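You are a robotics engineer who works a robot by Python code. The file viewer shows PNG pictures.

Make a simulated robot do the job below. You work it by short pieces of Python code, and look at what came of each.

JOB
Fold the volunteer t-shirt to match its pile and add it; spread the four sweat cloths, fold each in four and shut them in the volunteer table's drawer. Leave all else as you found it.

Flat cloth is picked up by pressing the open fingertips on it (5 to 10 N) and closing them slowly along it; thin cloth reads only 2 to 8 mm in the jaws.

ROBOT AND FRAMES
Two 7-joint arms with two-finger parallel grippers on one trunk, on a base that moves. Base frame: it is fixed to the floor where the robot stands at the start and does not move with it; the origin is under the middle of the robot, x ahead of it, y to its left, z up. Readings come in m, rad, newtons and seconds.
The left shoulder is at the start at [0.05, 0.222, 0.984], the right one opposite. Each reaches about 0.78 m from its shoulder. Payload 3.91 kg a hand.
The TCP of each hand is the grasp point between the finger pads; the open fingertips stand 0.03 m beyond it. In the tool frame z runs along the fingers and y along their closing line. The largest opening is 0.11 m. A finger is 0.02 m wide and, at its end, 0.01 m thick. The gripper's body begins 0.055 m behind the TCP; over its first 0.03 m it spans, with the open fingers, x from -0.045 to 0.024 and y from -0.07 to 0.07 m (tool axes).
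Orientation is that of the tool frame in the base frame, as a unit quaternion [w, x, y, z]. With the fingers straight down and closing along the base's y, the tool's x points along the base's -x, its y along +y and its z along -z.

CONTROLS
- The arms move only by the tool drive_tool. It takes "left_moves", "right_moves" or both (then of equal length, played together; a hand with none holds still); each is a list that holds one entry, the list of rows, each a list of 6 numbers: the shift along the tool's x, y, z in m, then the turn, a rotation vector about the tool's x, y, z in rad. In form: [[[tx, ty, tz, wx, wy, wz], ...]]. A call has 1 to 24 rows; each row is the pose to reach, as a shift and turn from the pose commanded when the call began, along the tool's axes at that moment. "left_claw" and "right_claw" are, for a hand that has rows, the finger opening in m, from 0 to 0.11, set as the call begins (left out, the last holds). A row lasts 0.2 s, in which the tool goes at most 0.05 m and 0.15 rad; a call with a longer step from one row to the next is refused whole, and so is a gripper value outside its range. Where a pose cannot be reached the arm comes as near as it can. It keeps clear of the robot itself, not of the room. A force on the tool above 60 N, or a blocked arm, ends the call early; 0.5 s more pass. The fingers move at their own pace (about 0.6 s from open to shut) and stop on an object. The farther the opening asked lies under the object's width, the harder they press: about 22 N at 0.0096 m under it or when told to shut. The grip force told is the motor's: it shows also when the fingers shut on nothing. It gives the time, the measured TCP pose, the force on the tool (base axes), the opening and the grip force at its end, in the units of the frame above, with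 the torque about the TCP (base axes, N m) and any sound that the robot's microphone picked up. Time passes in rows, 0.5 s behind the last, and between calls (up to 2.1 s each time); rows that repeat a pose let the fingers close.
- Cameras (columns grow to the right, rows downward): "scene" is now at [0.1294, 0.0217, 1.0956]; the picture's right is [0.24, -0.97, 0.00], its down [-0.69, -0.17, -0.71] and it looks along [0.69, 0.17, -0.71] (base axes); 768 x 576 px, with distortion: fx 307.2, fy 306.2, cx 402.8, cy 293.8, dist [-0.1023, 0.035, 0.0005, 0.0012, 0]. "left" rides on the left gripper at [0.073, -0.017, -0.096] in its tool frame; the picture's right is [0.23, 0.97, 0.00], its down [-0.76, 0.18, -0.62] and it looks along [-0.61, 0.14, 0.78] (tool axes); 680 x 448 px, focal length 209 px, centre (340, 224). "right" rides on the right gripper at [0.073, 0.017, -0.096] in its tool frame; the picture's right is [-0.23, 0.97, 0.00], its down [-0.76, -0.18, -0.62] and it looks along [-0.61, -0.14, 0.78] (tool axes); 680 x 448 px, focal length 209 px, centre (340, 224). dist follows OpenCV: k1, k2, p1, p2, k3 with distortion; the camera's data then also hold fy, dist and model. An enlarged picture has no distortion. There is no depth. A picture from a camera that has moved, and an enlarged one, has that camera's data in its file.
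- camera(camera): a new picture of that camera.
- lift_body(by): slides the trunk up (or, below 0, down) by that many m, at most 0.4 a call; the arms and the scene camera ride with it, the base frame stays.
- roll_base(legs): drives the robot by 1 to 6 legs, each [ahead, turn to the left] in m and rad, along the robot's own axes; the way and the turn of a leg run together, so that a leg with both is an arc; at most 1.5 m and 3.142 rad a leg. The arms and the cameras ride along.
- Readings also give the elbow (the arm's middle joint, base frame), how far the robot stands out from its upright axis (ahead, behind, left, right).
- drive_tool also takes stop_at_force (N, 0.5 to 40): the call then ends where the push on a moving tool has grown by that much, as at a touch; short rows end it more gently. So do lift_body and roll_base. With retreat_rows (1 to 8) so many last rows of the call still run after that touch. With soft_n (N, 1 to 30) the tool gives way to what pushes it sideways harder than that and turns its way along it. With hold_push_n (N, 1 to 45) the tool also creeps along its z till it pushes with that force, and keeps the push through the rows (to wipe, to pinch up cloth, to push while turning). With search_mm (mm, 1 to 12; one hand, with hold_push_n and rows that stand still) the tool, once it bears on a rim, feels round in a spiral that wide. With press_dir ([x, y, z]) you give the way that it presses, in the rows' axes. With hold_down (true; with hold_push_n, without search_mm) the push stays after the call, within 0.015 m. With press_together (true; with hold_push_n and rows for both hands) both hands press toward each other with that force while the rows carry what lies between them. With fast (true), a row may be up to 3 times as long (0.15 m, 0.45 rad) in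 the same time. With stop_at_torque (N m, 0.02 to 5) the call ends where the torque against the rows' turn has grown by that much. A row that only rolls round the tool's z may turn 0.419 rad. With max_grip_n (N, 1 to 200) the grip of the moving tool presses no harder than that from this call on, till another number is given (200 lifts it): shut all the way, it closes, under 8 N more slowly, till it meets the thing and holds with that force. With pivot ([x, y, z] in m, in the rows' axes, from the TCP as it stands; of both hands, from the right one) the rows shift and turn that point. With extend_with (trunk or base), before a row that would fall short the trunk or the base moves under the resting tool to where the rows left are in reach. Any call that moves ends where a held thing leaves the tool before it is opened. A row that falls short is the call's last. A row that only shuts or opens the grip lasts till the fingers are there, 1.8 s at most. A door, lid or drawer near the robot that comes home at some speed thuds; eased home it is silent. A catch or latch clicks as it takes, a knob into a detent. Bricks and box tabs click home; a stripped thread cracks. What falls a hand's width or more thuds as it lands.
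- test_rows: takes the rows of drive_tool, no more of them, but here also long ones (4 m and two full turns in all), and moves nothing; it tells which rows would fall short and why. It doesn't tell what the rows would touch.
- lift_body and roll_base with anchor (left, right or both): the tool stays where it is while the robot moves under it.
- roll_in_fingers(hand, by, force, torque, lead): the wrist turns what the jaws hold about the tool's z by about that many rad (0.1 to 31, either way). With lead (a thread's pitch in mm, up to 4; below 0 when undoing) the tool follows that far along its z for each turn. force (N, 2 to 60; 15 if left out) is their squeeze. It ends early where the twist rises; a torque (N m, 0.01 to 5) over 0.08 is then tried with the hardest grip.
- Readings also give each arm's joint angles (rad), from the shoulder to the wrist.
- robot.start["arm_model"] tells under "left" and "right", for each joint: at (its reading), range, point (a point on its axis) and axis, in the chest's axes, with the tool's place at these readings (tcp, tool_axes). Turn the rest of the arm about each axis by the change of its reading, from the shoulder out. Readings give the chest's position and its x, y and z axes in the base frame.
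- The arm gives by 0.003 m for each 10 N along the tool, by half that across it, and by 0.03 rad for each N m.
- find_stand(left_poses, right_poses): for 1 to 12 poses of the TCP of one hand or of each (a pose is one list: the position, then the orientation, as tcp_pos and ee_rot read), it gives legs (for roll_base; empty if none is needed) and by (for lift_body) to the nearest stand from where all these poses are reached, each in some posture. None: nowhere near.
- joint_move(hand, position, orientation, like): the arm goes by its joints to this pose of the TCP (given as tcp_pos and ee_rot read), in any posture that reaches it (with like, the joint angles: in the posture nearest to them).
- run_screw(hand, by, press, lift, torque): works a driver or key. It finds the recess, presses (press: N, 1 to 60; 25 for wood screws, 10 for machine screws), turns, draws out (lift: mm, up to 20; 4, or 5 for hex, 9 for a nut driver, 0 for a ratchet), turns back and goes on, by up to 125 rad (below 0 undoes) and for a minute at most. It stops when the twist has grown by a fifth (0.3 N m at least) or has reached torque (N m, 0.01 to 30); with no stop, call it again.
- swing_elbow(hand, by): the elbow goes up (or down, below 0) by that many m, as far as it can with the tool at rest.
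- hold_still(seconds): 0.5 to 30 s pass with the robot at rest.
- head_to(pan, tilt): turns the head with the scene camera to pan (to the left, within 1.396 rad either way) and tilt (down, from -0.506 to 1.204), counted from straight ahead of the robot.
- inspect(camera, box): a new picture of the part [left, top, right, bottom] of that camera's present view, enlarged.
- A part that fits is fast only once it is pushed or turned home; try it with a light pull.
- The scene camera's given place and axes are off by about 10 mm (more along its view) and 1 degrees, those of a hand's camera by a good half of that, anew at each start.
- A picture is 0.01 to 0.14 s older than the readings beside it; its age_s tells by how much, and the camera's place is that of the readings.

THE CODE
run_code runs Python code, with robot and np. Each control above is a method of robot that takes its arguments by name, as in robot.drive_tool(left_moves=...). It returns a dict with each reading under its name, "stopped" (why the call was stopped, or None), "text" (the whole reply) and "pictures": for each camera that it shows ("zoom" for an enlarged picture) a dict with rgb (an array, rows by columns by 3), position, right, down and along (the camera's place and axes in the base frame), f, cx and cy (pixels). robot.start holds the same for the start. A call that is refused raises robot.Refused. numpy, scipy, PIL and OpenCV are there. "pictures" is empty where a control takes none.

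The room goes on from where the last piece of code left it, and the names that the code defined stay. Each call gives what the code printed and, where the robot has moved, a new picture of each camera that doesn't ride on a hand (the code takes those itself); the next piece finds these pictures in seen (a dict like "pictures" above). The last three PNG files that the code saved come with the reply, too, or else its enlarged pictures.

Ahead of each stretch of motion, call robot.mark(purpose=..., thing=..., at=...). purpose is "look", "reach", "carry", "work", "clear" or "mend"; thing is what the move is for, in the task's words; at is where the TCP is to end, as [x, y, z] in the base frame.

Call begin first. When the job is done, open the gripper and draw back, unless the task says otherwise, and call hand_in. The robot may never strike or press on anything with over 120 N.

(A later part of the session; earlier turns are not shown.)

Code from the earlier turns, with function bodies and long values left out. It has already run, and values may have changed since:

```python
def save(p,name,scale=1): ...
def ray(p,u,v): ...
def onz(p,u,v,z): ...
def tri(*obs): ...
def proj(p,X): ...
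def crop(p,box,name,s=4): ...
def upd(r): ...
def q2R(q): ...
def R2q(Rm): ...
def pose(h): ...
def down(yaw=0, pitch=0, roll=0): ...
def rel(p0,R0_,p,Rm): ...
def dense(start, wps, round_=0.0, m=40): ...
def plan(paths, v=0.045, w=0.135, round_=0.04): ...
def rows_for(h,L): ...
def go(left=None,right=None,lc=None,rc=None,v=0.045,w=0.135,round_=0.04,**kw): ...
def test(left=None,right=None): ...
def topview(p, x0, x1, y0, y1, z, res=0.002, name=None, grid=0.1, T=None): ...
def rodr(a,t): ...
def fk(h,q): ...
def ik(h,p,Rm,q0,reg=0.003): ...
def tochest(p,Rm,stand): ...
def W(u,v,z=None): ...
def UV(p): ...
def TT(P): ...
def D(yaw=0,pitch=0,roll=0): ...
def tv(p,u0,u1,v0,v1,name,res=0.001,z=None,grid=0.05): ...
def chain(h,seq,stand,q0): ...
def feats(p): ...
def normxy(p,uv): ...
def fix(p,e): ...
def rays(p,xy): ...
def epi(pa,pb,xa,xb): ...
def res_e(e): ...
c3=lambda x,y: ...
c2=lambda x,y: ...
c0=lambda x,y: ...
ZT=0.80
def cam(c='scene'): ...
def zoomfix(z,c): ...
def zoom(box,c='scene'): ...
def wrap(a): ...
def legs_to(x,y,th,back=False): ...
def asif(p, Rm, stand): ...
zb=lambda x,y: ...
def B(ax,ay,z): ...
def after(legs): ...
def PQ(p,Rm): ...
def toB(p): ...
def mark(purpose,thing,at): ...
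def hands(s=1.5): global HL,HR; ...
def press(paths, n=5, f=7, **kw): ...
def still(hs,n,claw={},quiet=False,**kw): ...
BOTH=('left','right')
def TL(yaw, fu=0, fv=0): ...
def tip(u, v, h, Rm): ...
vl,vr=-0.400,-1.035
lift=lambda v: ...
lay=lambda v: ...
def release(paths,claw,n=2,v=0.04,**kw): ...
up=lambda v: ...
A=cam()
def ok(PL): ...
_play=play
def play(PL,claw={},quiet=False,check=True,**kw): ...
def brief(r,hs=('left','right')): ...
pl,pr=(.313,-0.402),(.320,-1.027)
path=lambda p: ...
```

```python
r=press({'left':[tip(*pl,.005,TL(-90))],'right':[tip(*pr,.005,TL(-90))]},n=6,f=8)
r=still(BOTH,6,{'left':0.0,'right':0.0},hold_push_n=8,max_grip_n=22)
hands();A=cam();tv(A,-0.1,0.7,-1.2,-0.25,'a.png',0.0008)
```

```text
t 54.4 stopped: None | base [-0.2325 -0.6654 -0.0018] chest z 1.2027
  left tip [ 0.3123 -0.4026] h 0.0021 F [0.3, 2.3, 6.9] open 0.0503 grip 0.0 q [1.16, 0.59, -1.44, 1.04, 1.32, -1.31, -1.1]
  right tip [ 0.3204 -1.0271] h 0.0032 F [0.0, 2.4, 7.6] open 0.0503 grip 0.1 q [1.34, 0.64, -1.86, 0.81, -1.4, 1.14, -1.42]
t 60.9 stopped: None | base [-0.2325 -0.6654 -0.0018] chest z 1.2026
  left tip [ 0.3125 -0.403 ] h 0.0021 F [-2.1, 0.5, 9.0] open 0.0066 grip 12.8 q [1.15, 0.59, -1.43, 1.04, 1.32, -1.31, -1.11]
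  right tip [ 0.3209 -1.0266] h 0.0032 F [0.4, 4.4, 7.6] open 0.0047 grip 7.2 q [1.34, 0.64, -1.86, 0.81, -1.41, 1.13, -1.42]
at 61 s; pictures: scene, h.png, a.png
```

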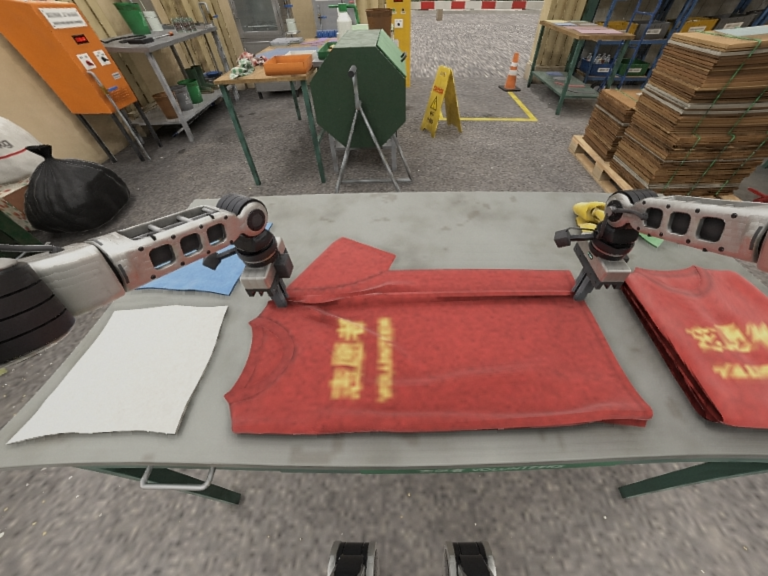

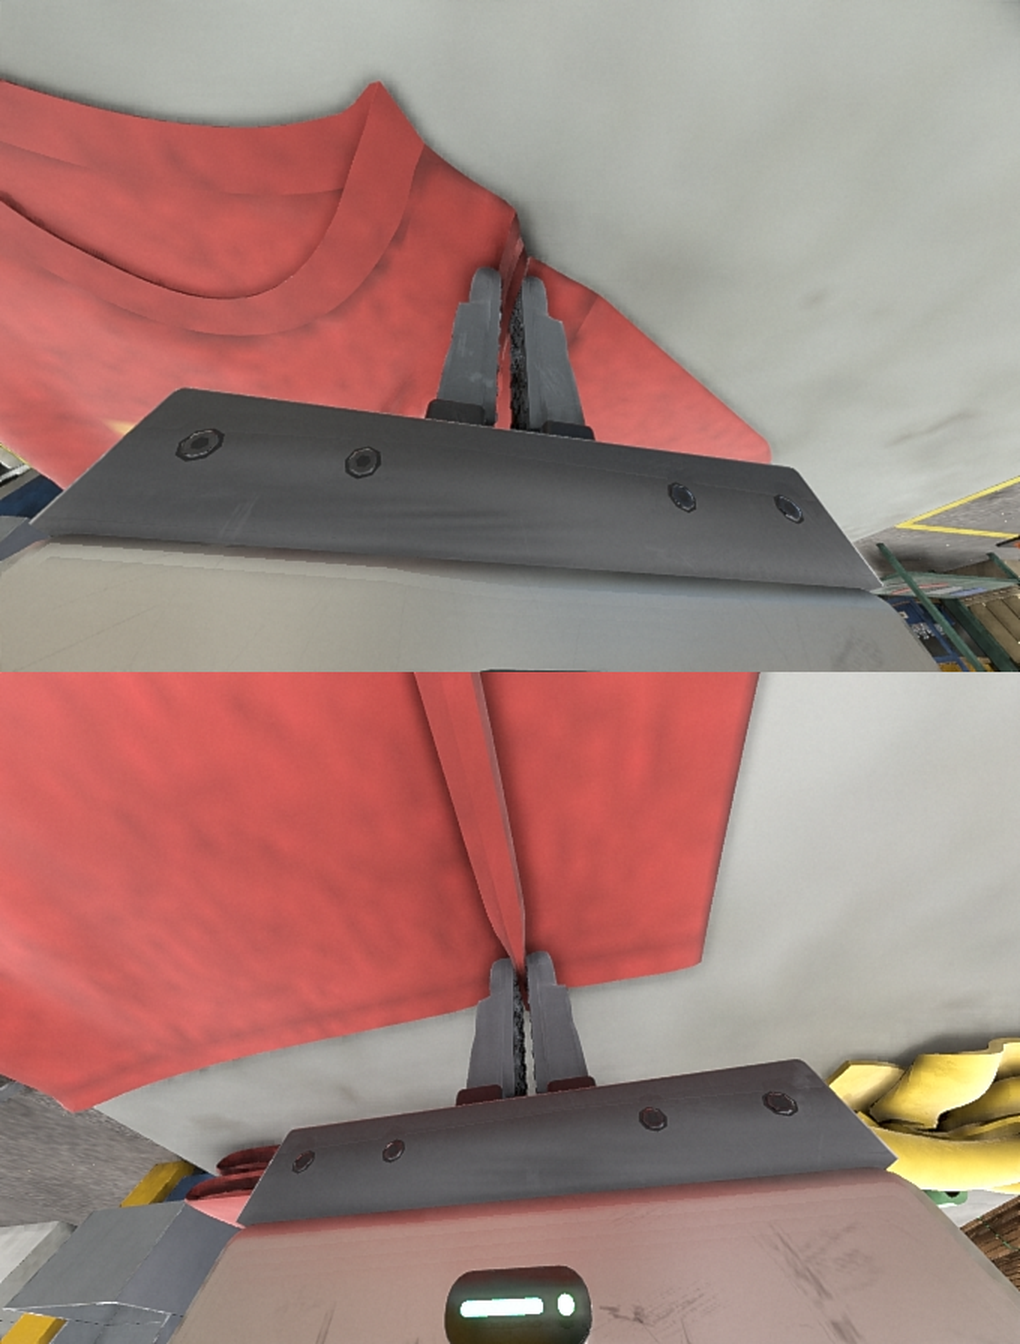

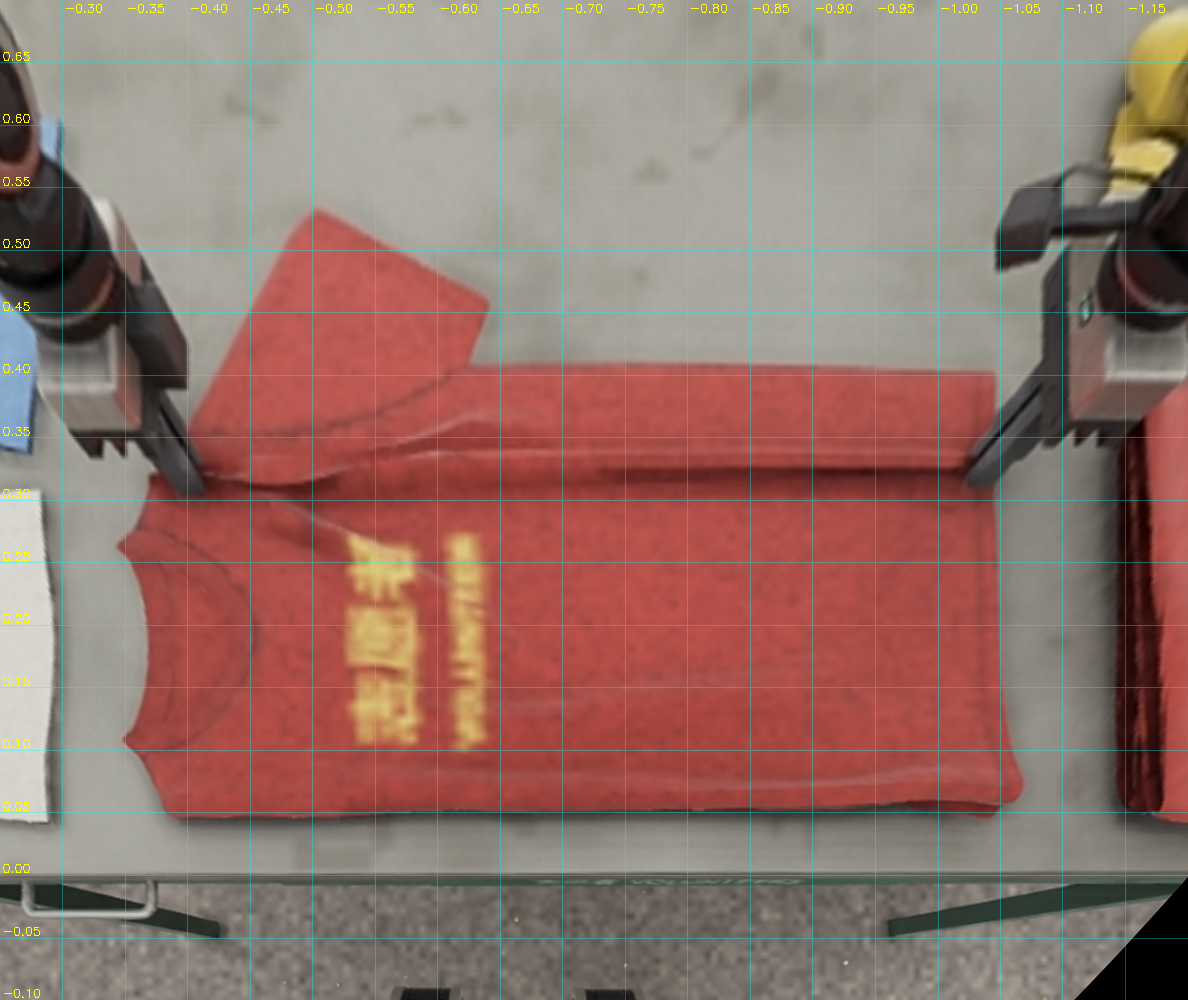

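```python
vl,vr=-0.400,-1.030
lift=lambda v,d:[tip(.295+d,v,.06,TL(-90)),tip(.242+d,v,.16,TL(-90)),tip(.165+d,v,.22,TL(-90,-5)),tip(.105+d,v,.232,TL(-90,-8))]
lay=lambda v,d:[tip(.115+d,v,.195,TL(-90,-8)),tip(.205+d,v,.095,TL(-90,-8)),tip(.312+d,v,.010,TL(-90,-5))]
print(test(left=lift(vl,0)+lay(vl,0),right=lift(vr,.006)+lay(vr,.006)))
mark('work','volunteer t-shirt',lift(vl,0)[-1][0])
r=go(left=lift(vl,0),right=lift(vr,.006),v=0.03)
hands();save(zoom((130,150,730,576)),'a.png',1.6)
```

```text
every row is in reach
t 63.7 stopped: None | base [-0.2325 -0.6654 -0.0018] chest z 1.2025
  left tip [ 0.1058 -0.4012] h 0.2289 F [0.7, -0.4, -0.8] open 0.0066 grip 12.0 q [1.42, 1.14, -1.23, 2.11, 1.74, -1.86, -0.56]
  right tip [ 0.1119 -1.0297] h 0.2293 F [0.6, 2.3, -0.3] open 0.0043 grip 7.4 q [1.94, 1.35, -1.83, 1.96, -1.38, 1.75, -0.97]
at 65 s; pictures: scene, h.png, a.png
```

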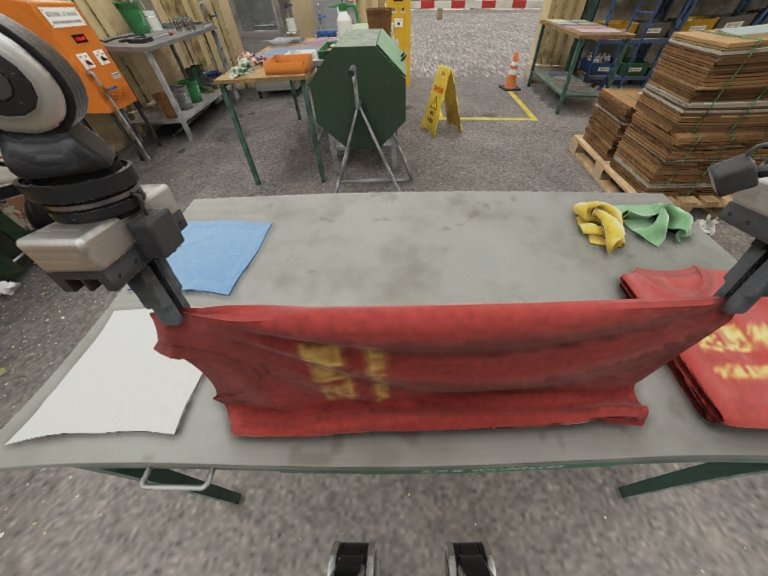

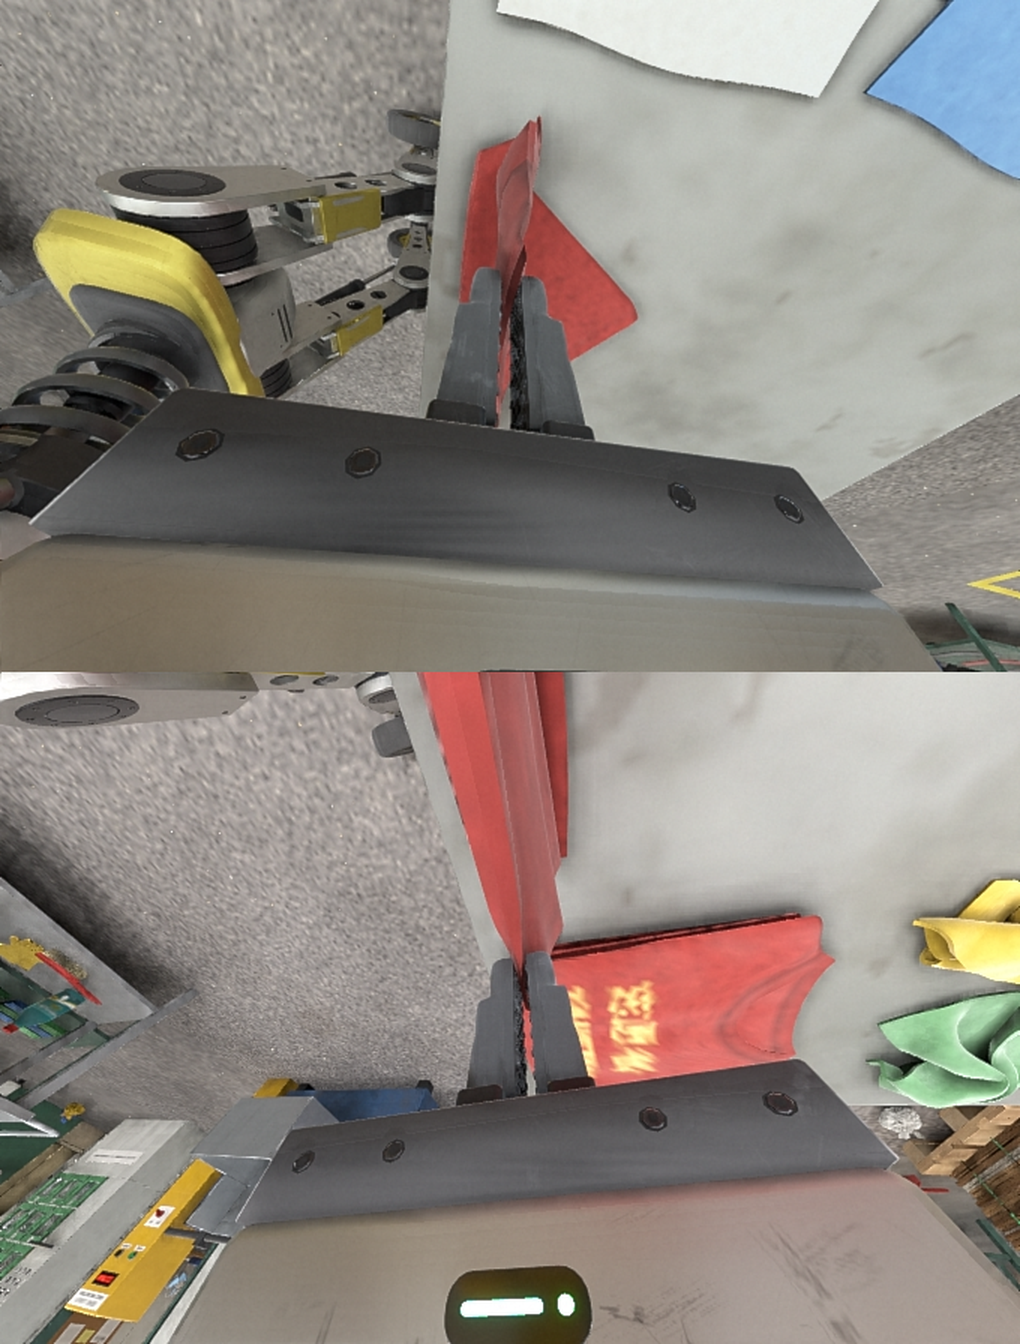

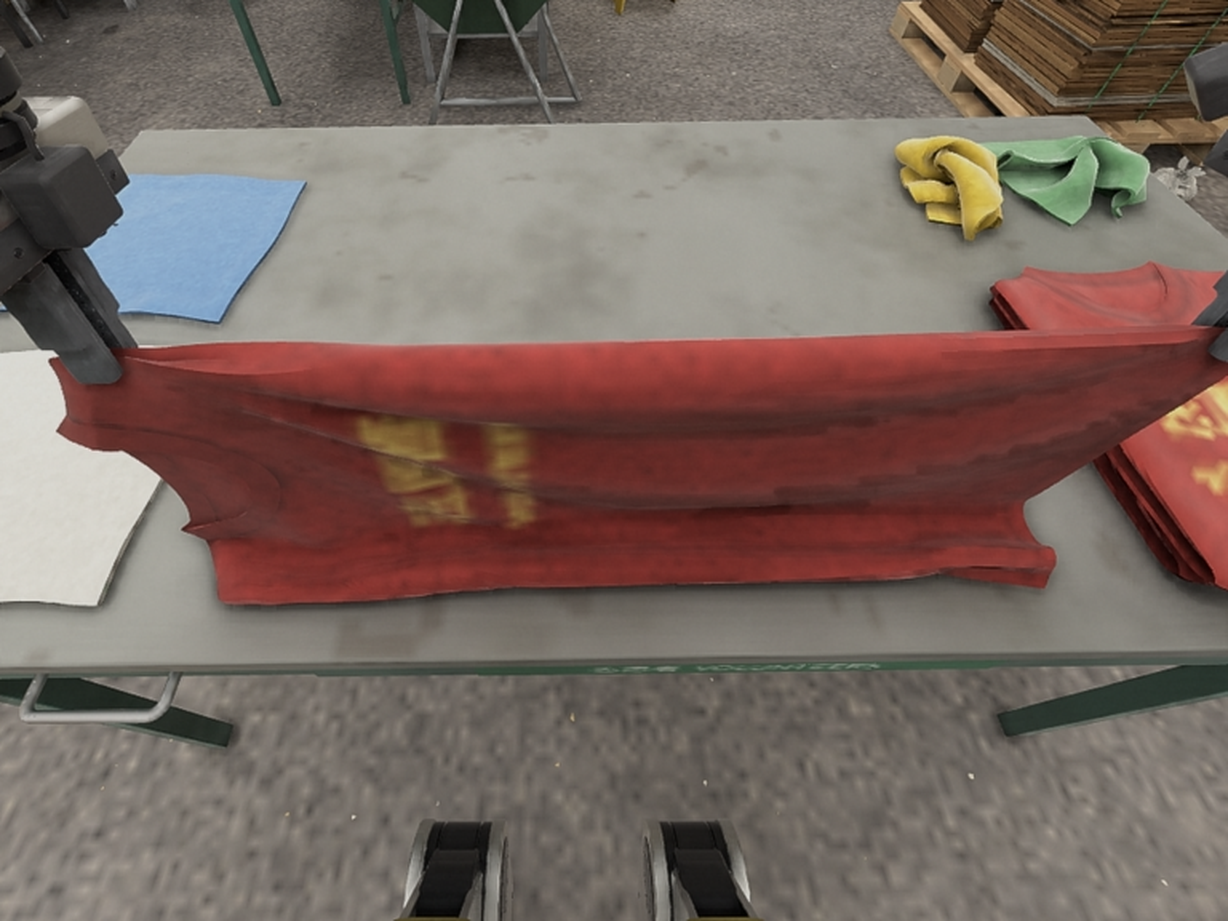

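```python
save(zoom((270,60,470,290),'left'),'a.png',2)
save(zoom((240,0,440,220),'right'),'b.png',2)
print(UV(onz(HL,636/1.5,318/1.5,.803)))
```

```text
[ 0.2678 -0.5155]
at 65 s; pictures: a.png, b.png
```

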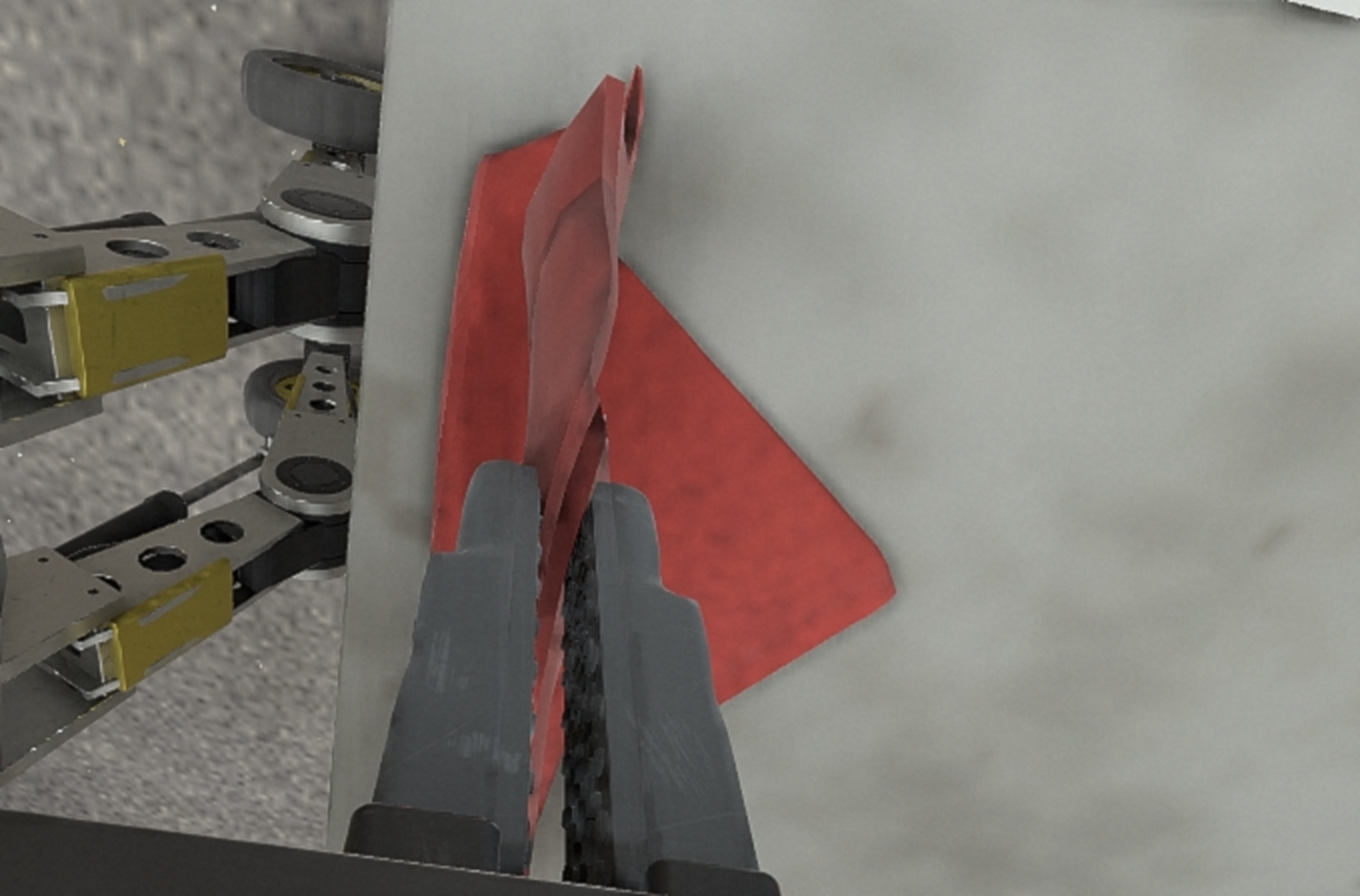

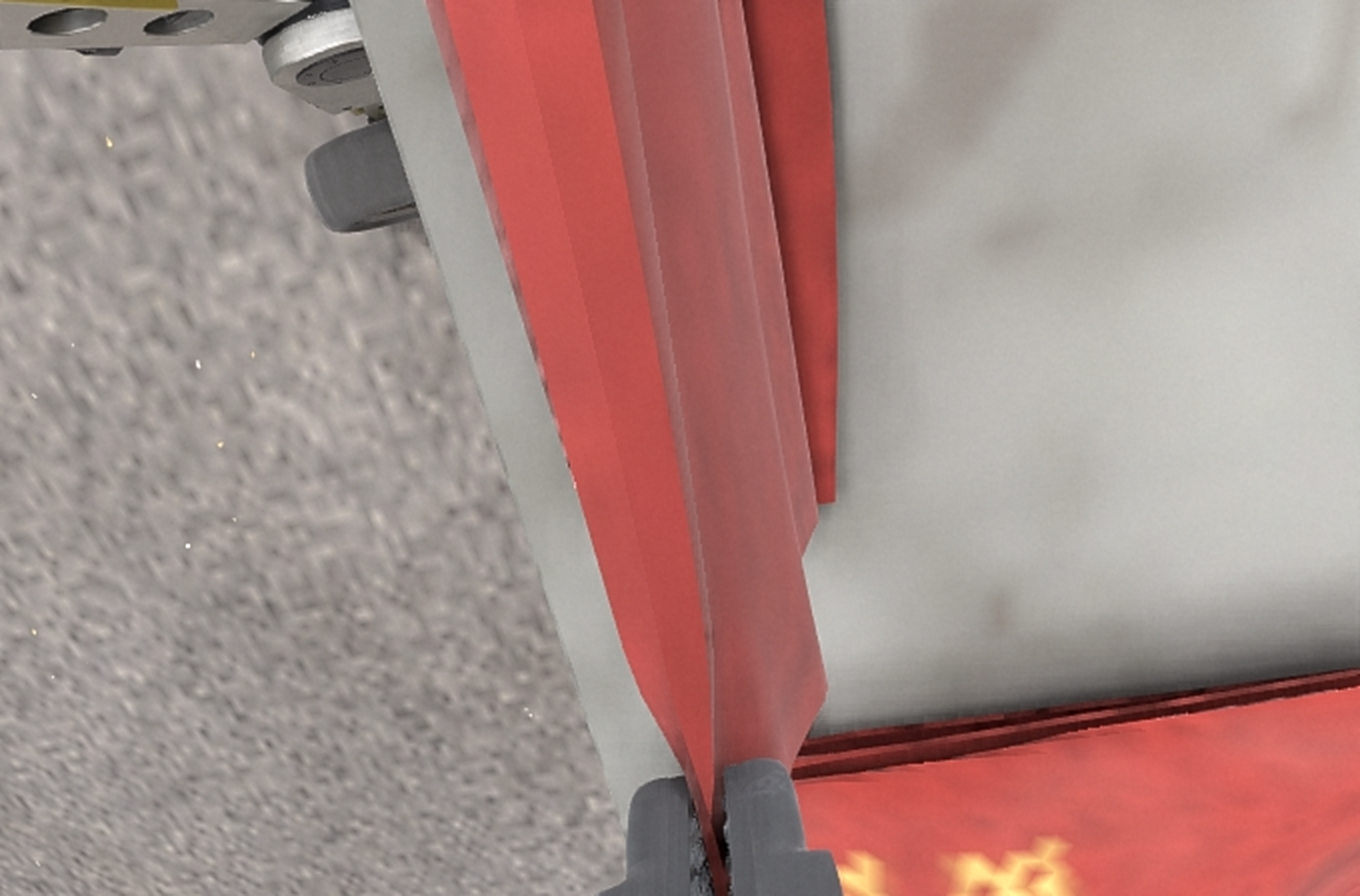

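```python
lay=lambda v,d:[tip(.13+d,v,.195,TL(-90,-8)),tip(.215+d,v,.097,TL(-90,-10)),tip(.309+d,v,.011,TL(-90,-10))]
print(test(left=lay(vl,0),right=lay(vr,.006)))
mark('work','volunteer t-shirt',lay(vl,0)[-1][0])
try:
    r=go(left=lay(vl,0),right=lay(vr,.006),v=0.025)
except RuntimeError as e:
    print('less lean')
    lay=lambda v,d:[tip(.13+d,v,.195,TL(-90,-8)),tip(.215+d,v,.097,TL(-90,-8)),tip(.309+d,v,.011,TL(-90,-5))]
    r=go(left=lay(vl,0),right=lay(vr,.006),v=0.025)
hands();A=cam();tv(A,-0.1,0.7,-1.2,-0.25,'a.png',0.0008)
```

```text
every row is in reach
t 68.4 stopped: None | base [-0.2326 -0.6654 -0.0018] chest z 1.2028
  left tip [ 0.3092 -0.4011] h 0.0113 F [-2.3, -0.6, -0.1] open 0.0062 grip 11.8 q [1.19, 0.44, -1.41, 0.75, 1.4, -1.49, -1.26]
  right tip [ 0.3133 -1.0298] h 0.0107 F [-2.0, 2.3, 1.0] open 0.0043 grip 7.4 q [1.3, 0.43, -1.83, 0.38, -1.33, 1.39, -1.63]
at 68 s; pictures: scene, h.png, a.png
```

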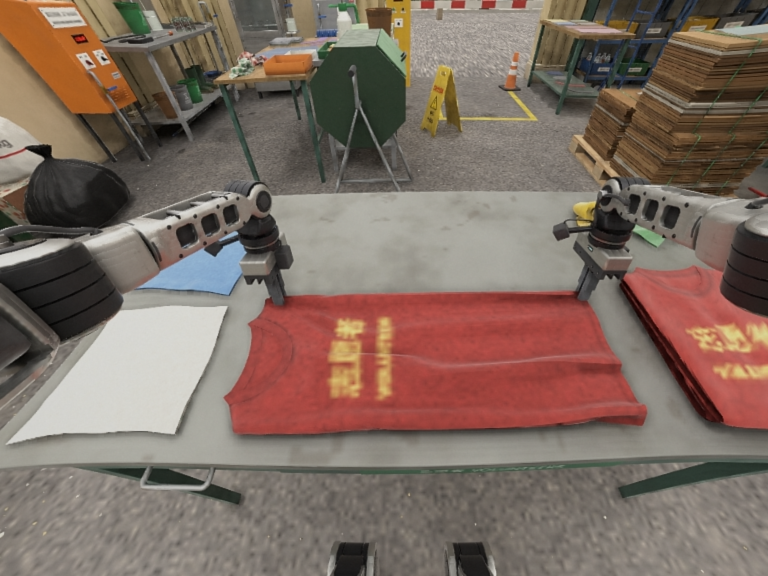

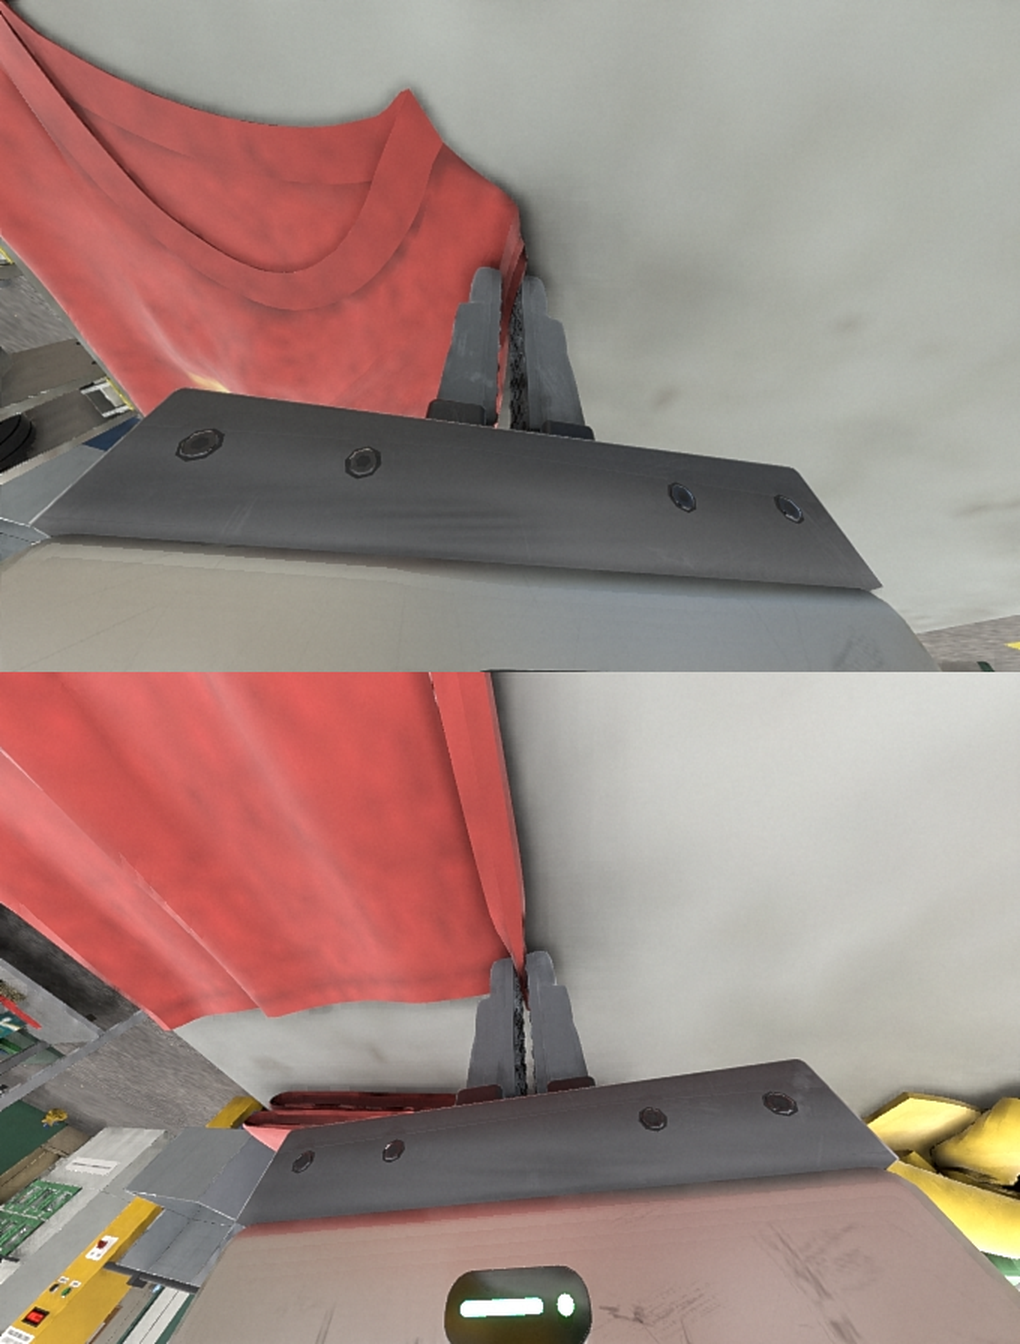

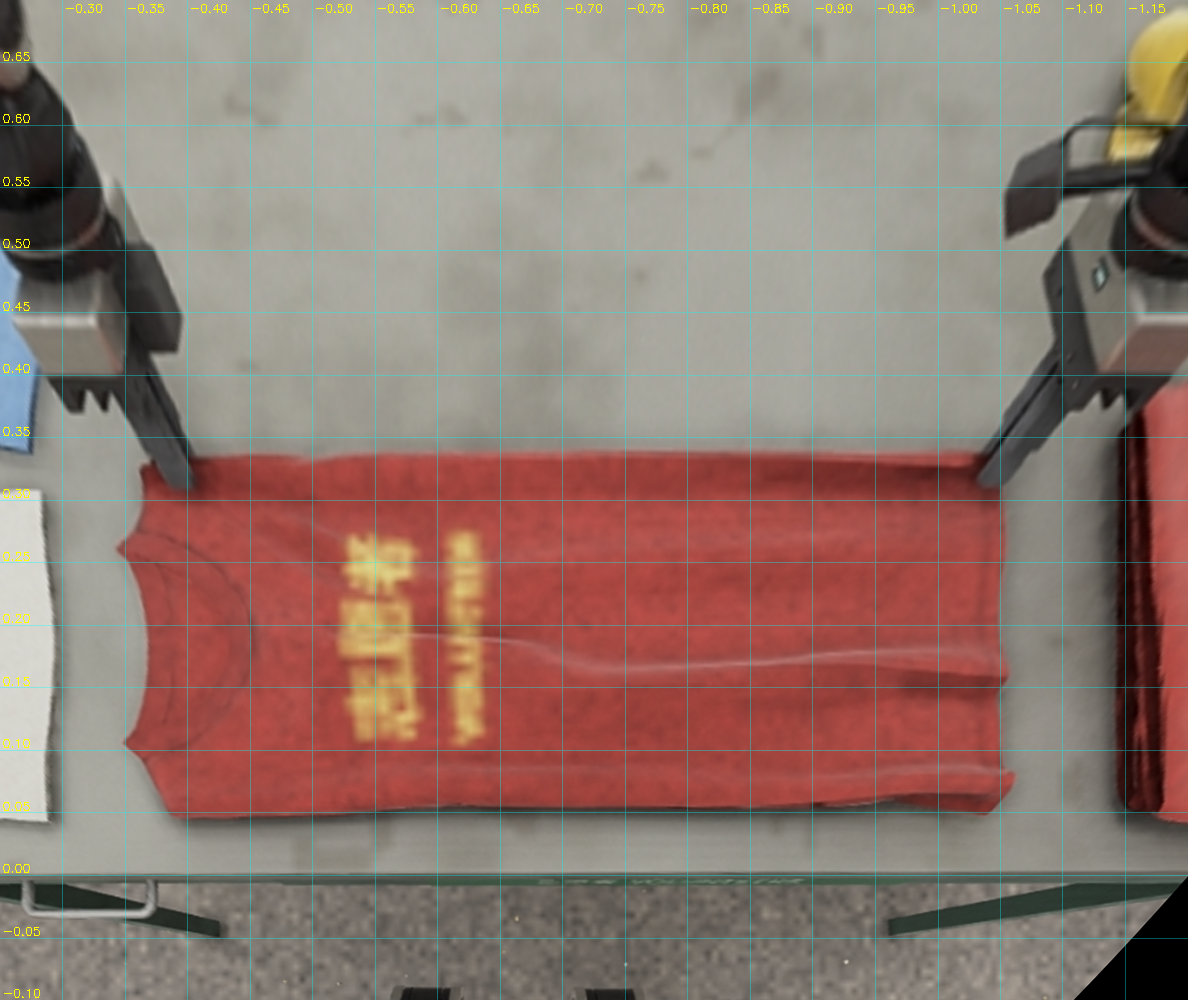

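```python
up=lambda v,d:[tip(.322+d,v,.012,TL(-90,-4)),tip(.342+d,v,.016,TL(-90,2)),tip(.35+d,v,.06,TL(-90,6)),tip(.31+d,v,.11,TL(-80,4))]
mark('clear','volunteer t-shirt',up(vl,0)[-1][0])
PL=plan({'left':up(vl,0),'right':up(vr,.004)},v=0.018,w=0.06,round_=0.01)
r=play(PL,{'left':0.03,'right':0.03},max_grip_n=200)
hands();A=cam();tv(A,-0.1,0.7,-1.2,-0.25,'a.png',0.0008)
```

```text
t 70.8 stopped: None | base [-0.2326 -0.6654 -0.0018] chest z 1.2028
  left tip [ 0.3093 -0.3991] h 0.1101 F [0.1, 2.9, 0.4] open 0.0304 grip 0.0 q [1.3, 0.75, -1.38, 1.35, 1.34, -1.47, -0.8]
  right tip [ 0.3144 -1.0301] h 0.1103 F [2.1, 2.1, -0.1] open 0.0304 grip 0.1 q [1.61, 0.84, -1.9, 1.18, -1.45, 1.23, -1.43]
at 71 s; pictures: scene, h.png, a.png
```

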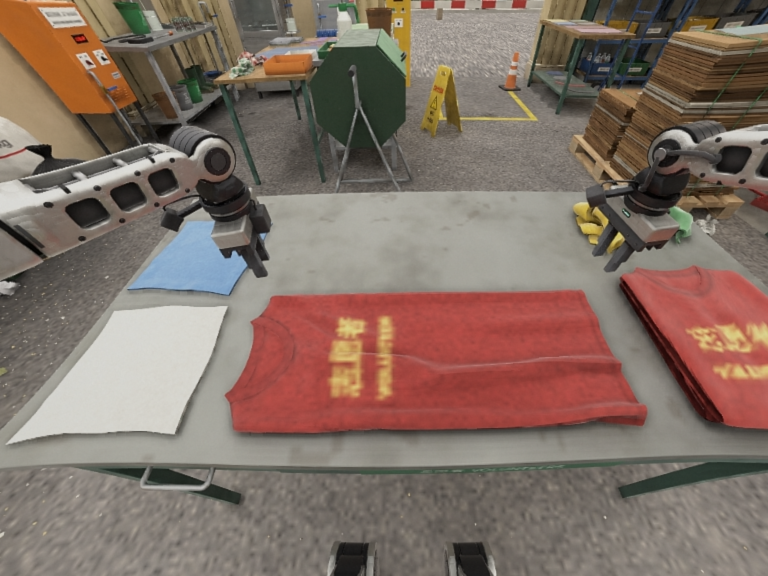

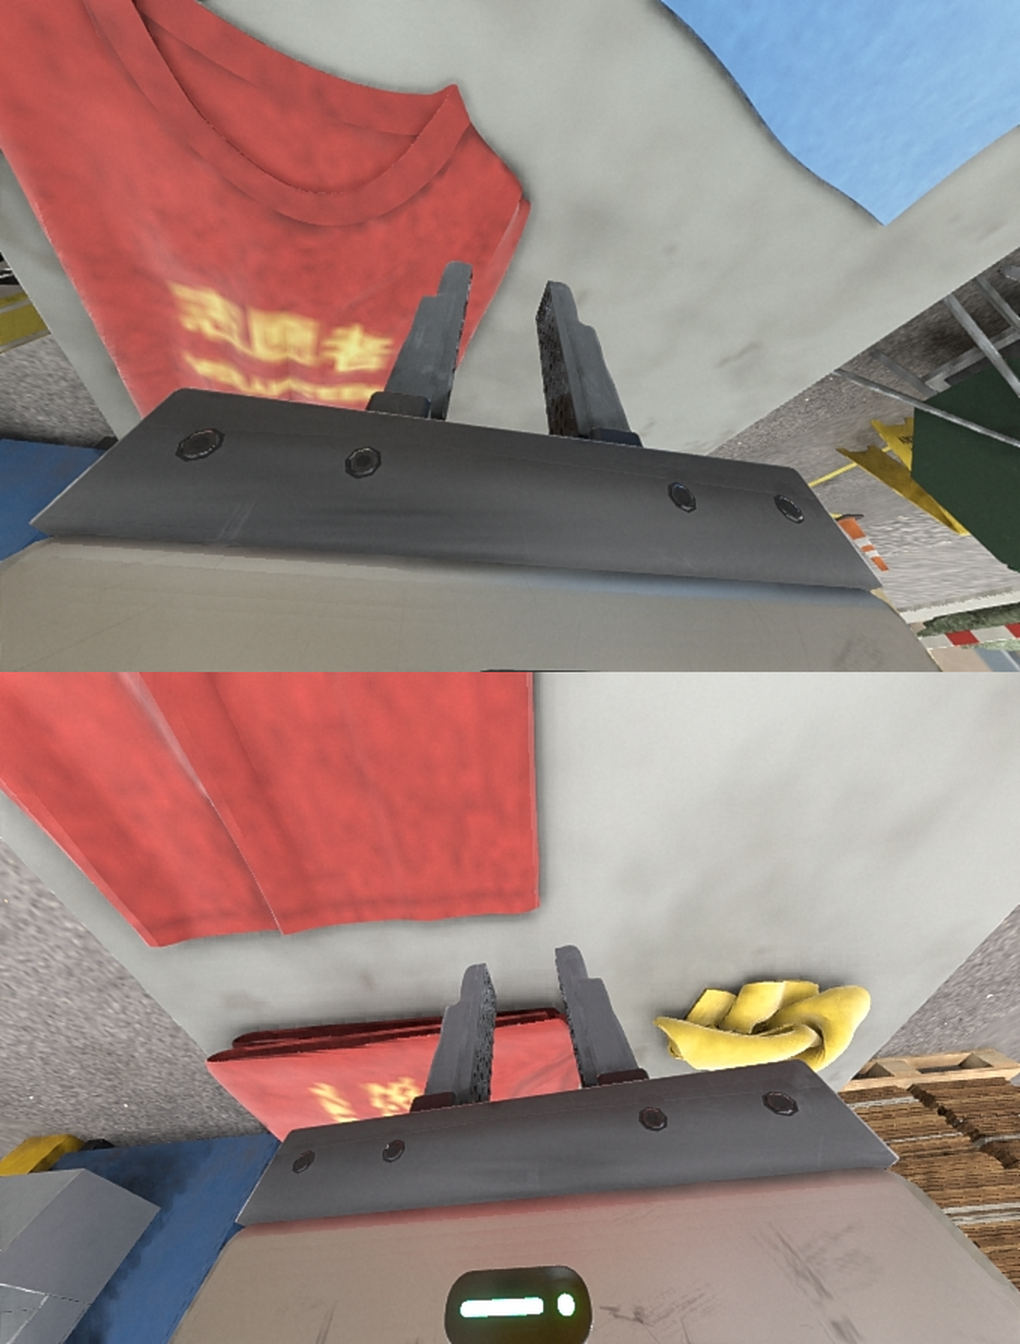

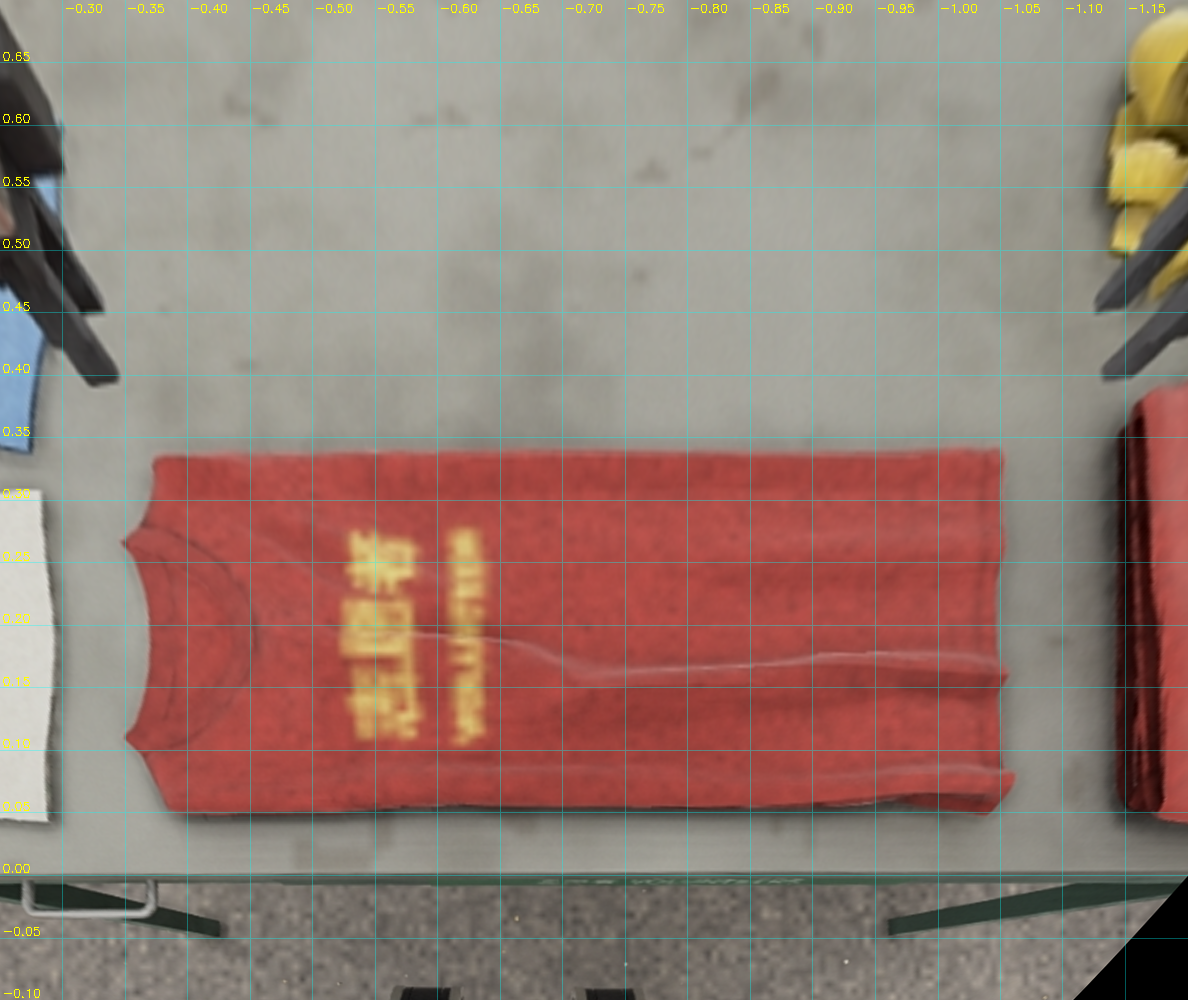

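```python
vm=-0.70;un,uf=0.078,0.307
pL=[tip(un+.02,vm+.03,.08,TL(-5)),tip(un,vm,.06,TL(0)),tip(un,vm,.022,TL(0))]
pR=[tip(uf,vm-.03,.08,TL(-5)),tip(uf,vm,.06,TL(0)),tip(uf,vm,.022,TL(0))]
liftL=[tip(un+.01,vm,.15,TL(0)),tip(un+.03,vm,.30,TL(0,10)),tip(un+.03,vm,.39,TL(0,15))]
liftR=[tip(uf+.01,vm,.15,TL(0)),tip(uf+.03,vm,.30,TL(0,10)),tip(uf+.03,vm,.39,TL(0,15))]
print(test(left=pL+liftL,right=pR+liftR))
mark('reach','volunteer t-shirt',pL[-1][0])
r=go(left=pL,right=pR,lc=0.06,rc=0.06)
hands()
```

```text
every row is in reach
t 73.7 stopped: None | base [-0.2325 -0.6654 -0.0018] chest z 1.2024
  left tip [ 0.077  -0.6998] h 0.0216 F [-0.6, -0.9, 2.3] open 0.0605 grip 0.1 q [0.97, 0.17, -1.53, 1.78, 0.98, -1.63, 1.59]
  right tip [ 0.3065 -0.6998] h 0.0211 F [0.9, 1.4, 2.0] open 0.0605 grip 0.0 q [1.38, 0.04, -1.87, 0.85, -1.5, 1.22, -2.33]
at 74 s; pictures: scene, h.png
```

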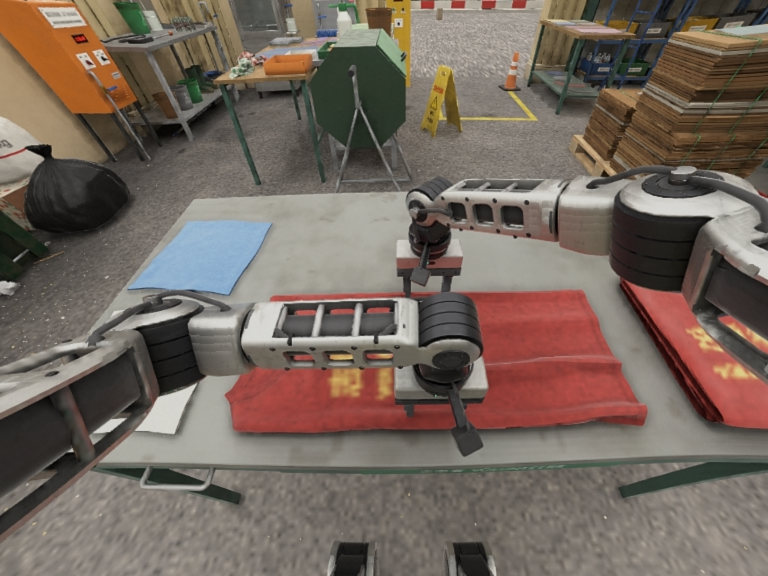

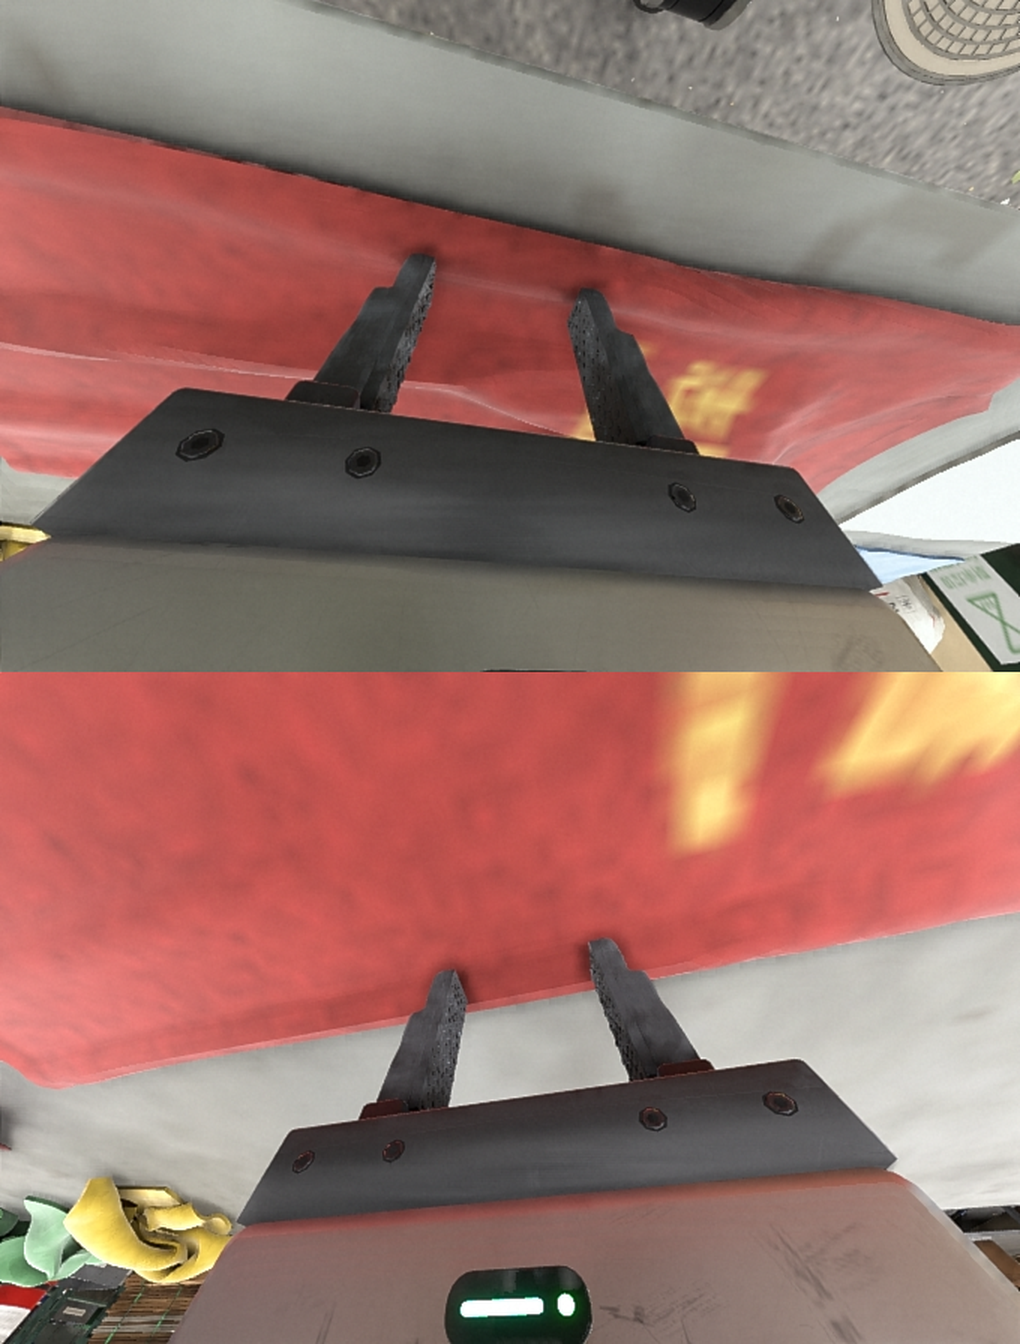

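```python
r=press({'left':[tip(un,vm,.009,TL(0))],'right':[tip(uf,vm,.009,TL(0))]},n=6,f=9)
r=still(BOTH,6,{'left':0.0,'right':0.0},hold_push_n=9,max_grip_n=30)
hands()
```

```text
t 75.6 stopped: None | base [-0.2326 -0.6654 -0.0018] chest z 1.2024
  left tip [ 0.0779 -0.6998] h 0.0055 F [0.6, -0.4, 3.0] open 0.0605 grip 0.1 q [0.95, 0.17, -1.54, 1.74, 0.96, -1.59, 1.56]
  right tip [ 0.3075 -0.7001] h 0.0055 F [-0.6, 3.4, 6.4] open 0.0605 grip 0.1 q [1.35, 0.03, -1.88, 0.81, -1.52, 1.19, -2.34]
t 82.2 stopped: None | base [-0.2326 -0.6654 -0.0018] chest z 1.2023
  left tip [ 0.0777 -0.7004] h 0.0042 F [0.3, 0.6, 9.1] open 0.0082 grip 12.1 q [0.95, 0.17, -1.54, 1.74, 0.96, -1.59, 1.56]
  right tip [ 0.3076 -0.6997] h 0.0051 F [-0.3, 2.8, 9.1] open 0.0074 grip 15.8 q [1.35, 0.03, -1.88, 0.81, -1.52, 1.18, -2.34]
at 82 s; pictures: scene, h.png
```

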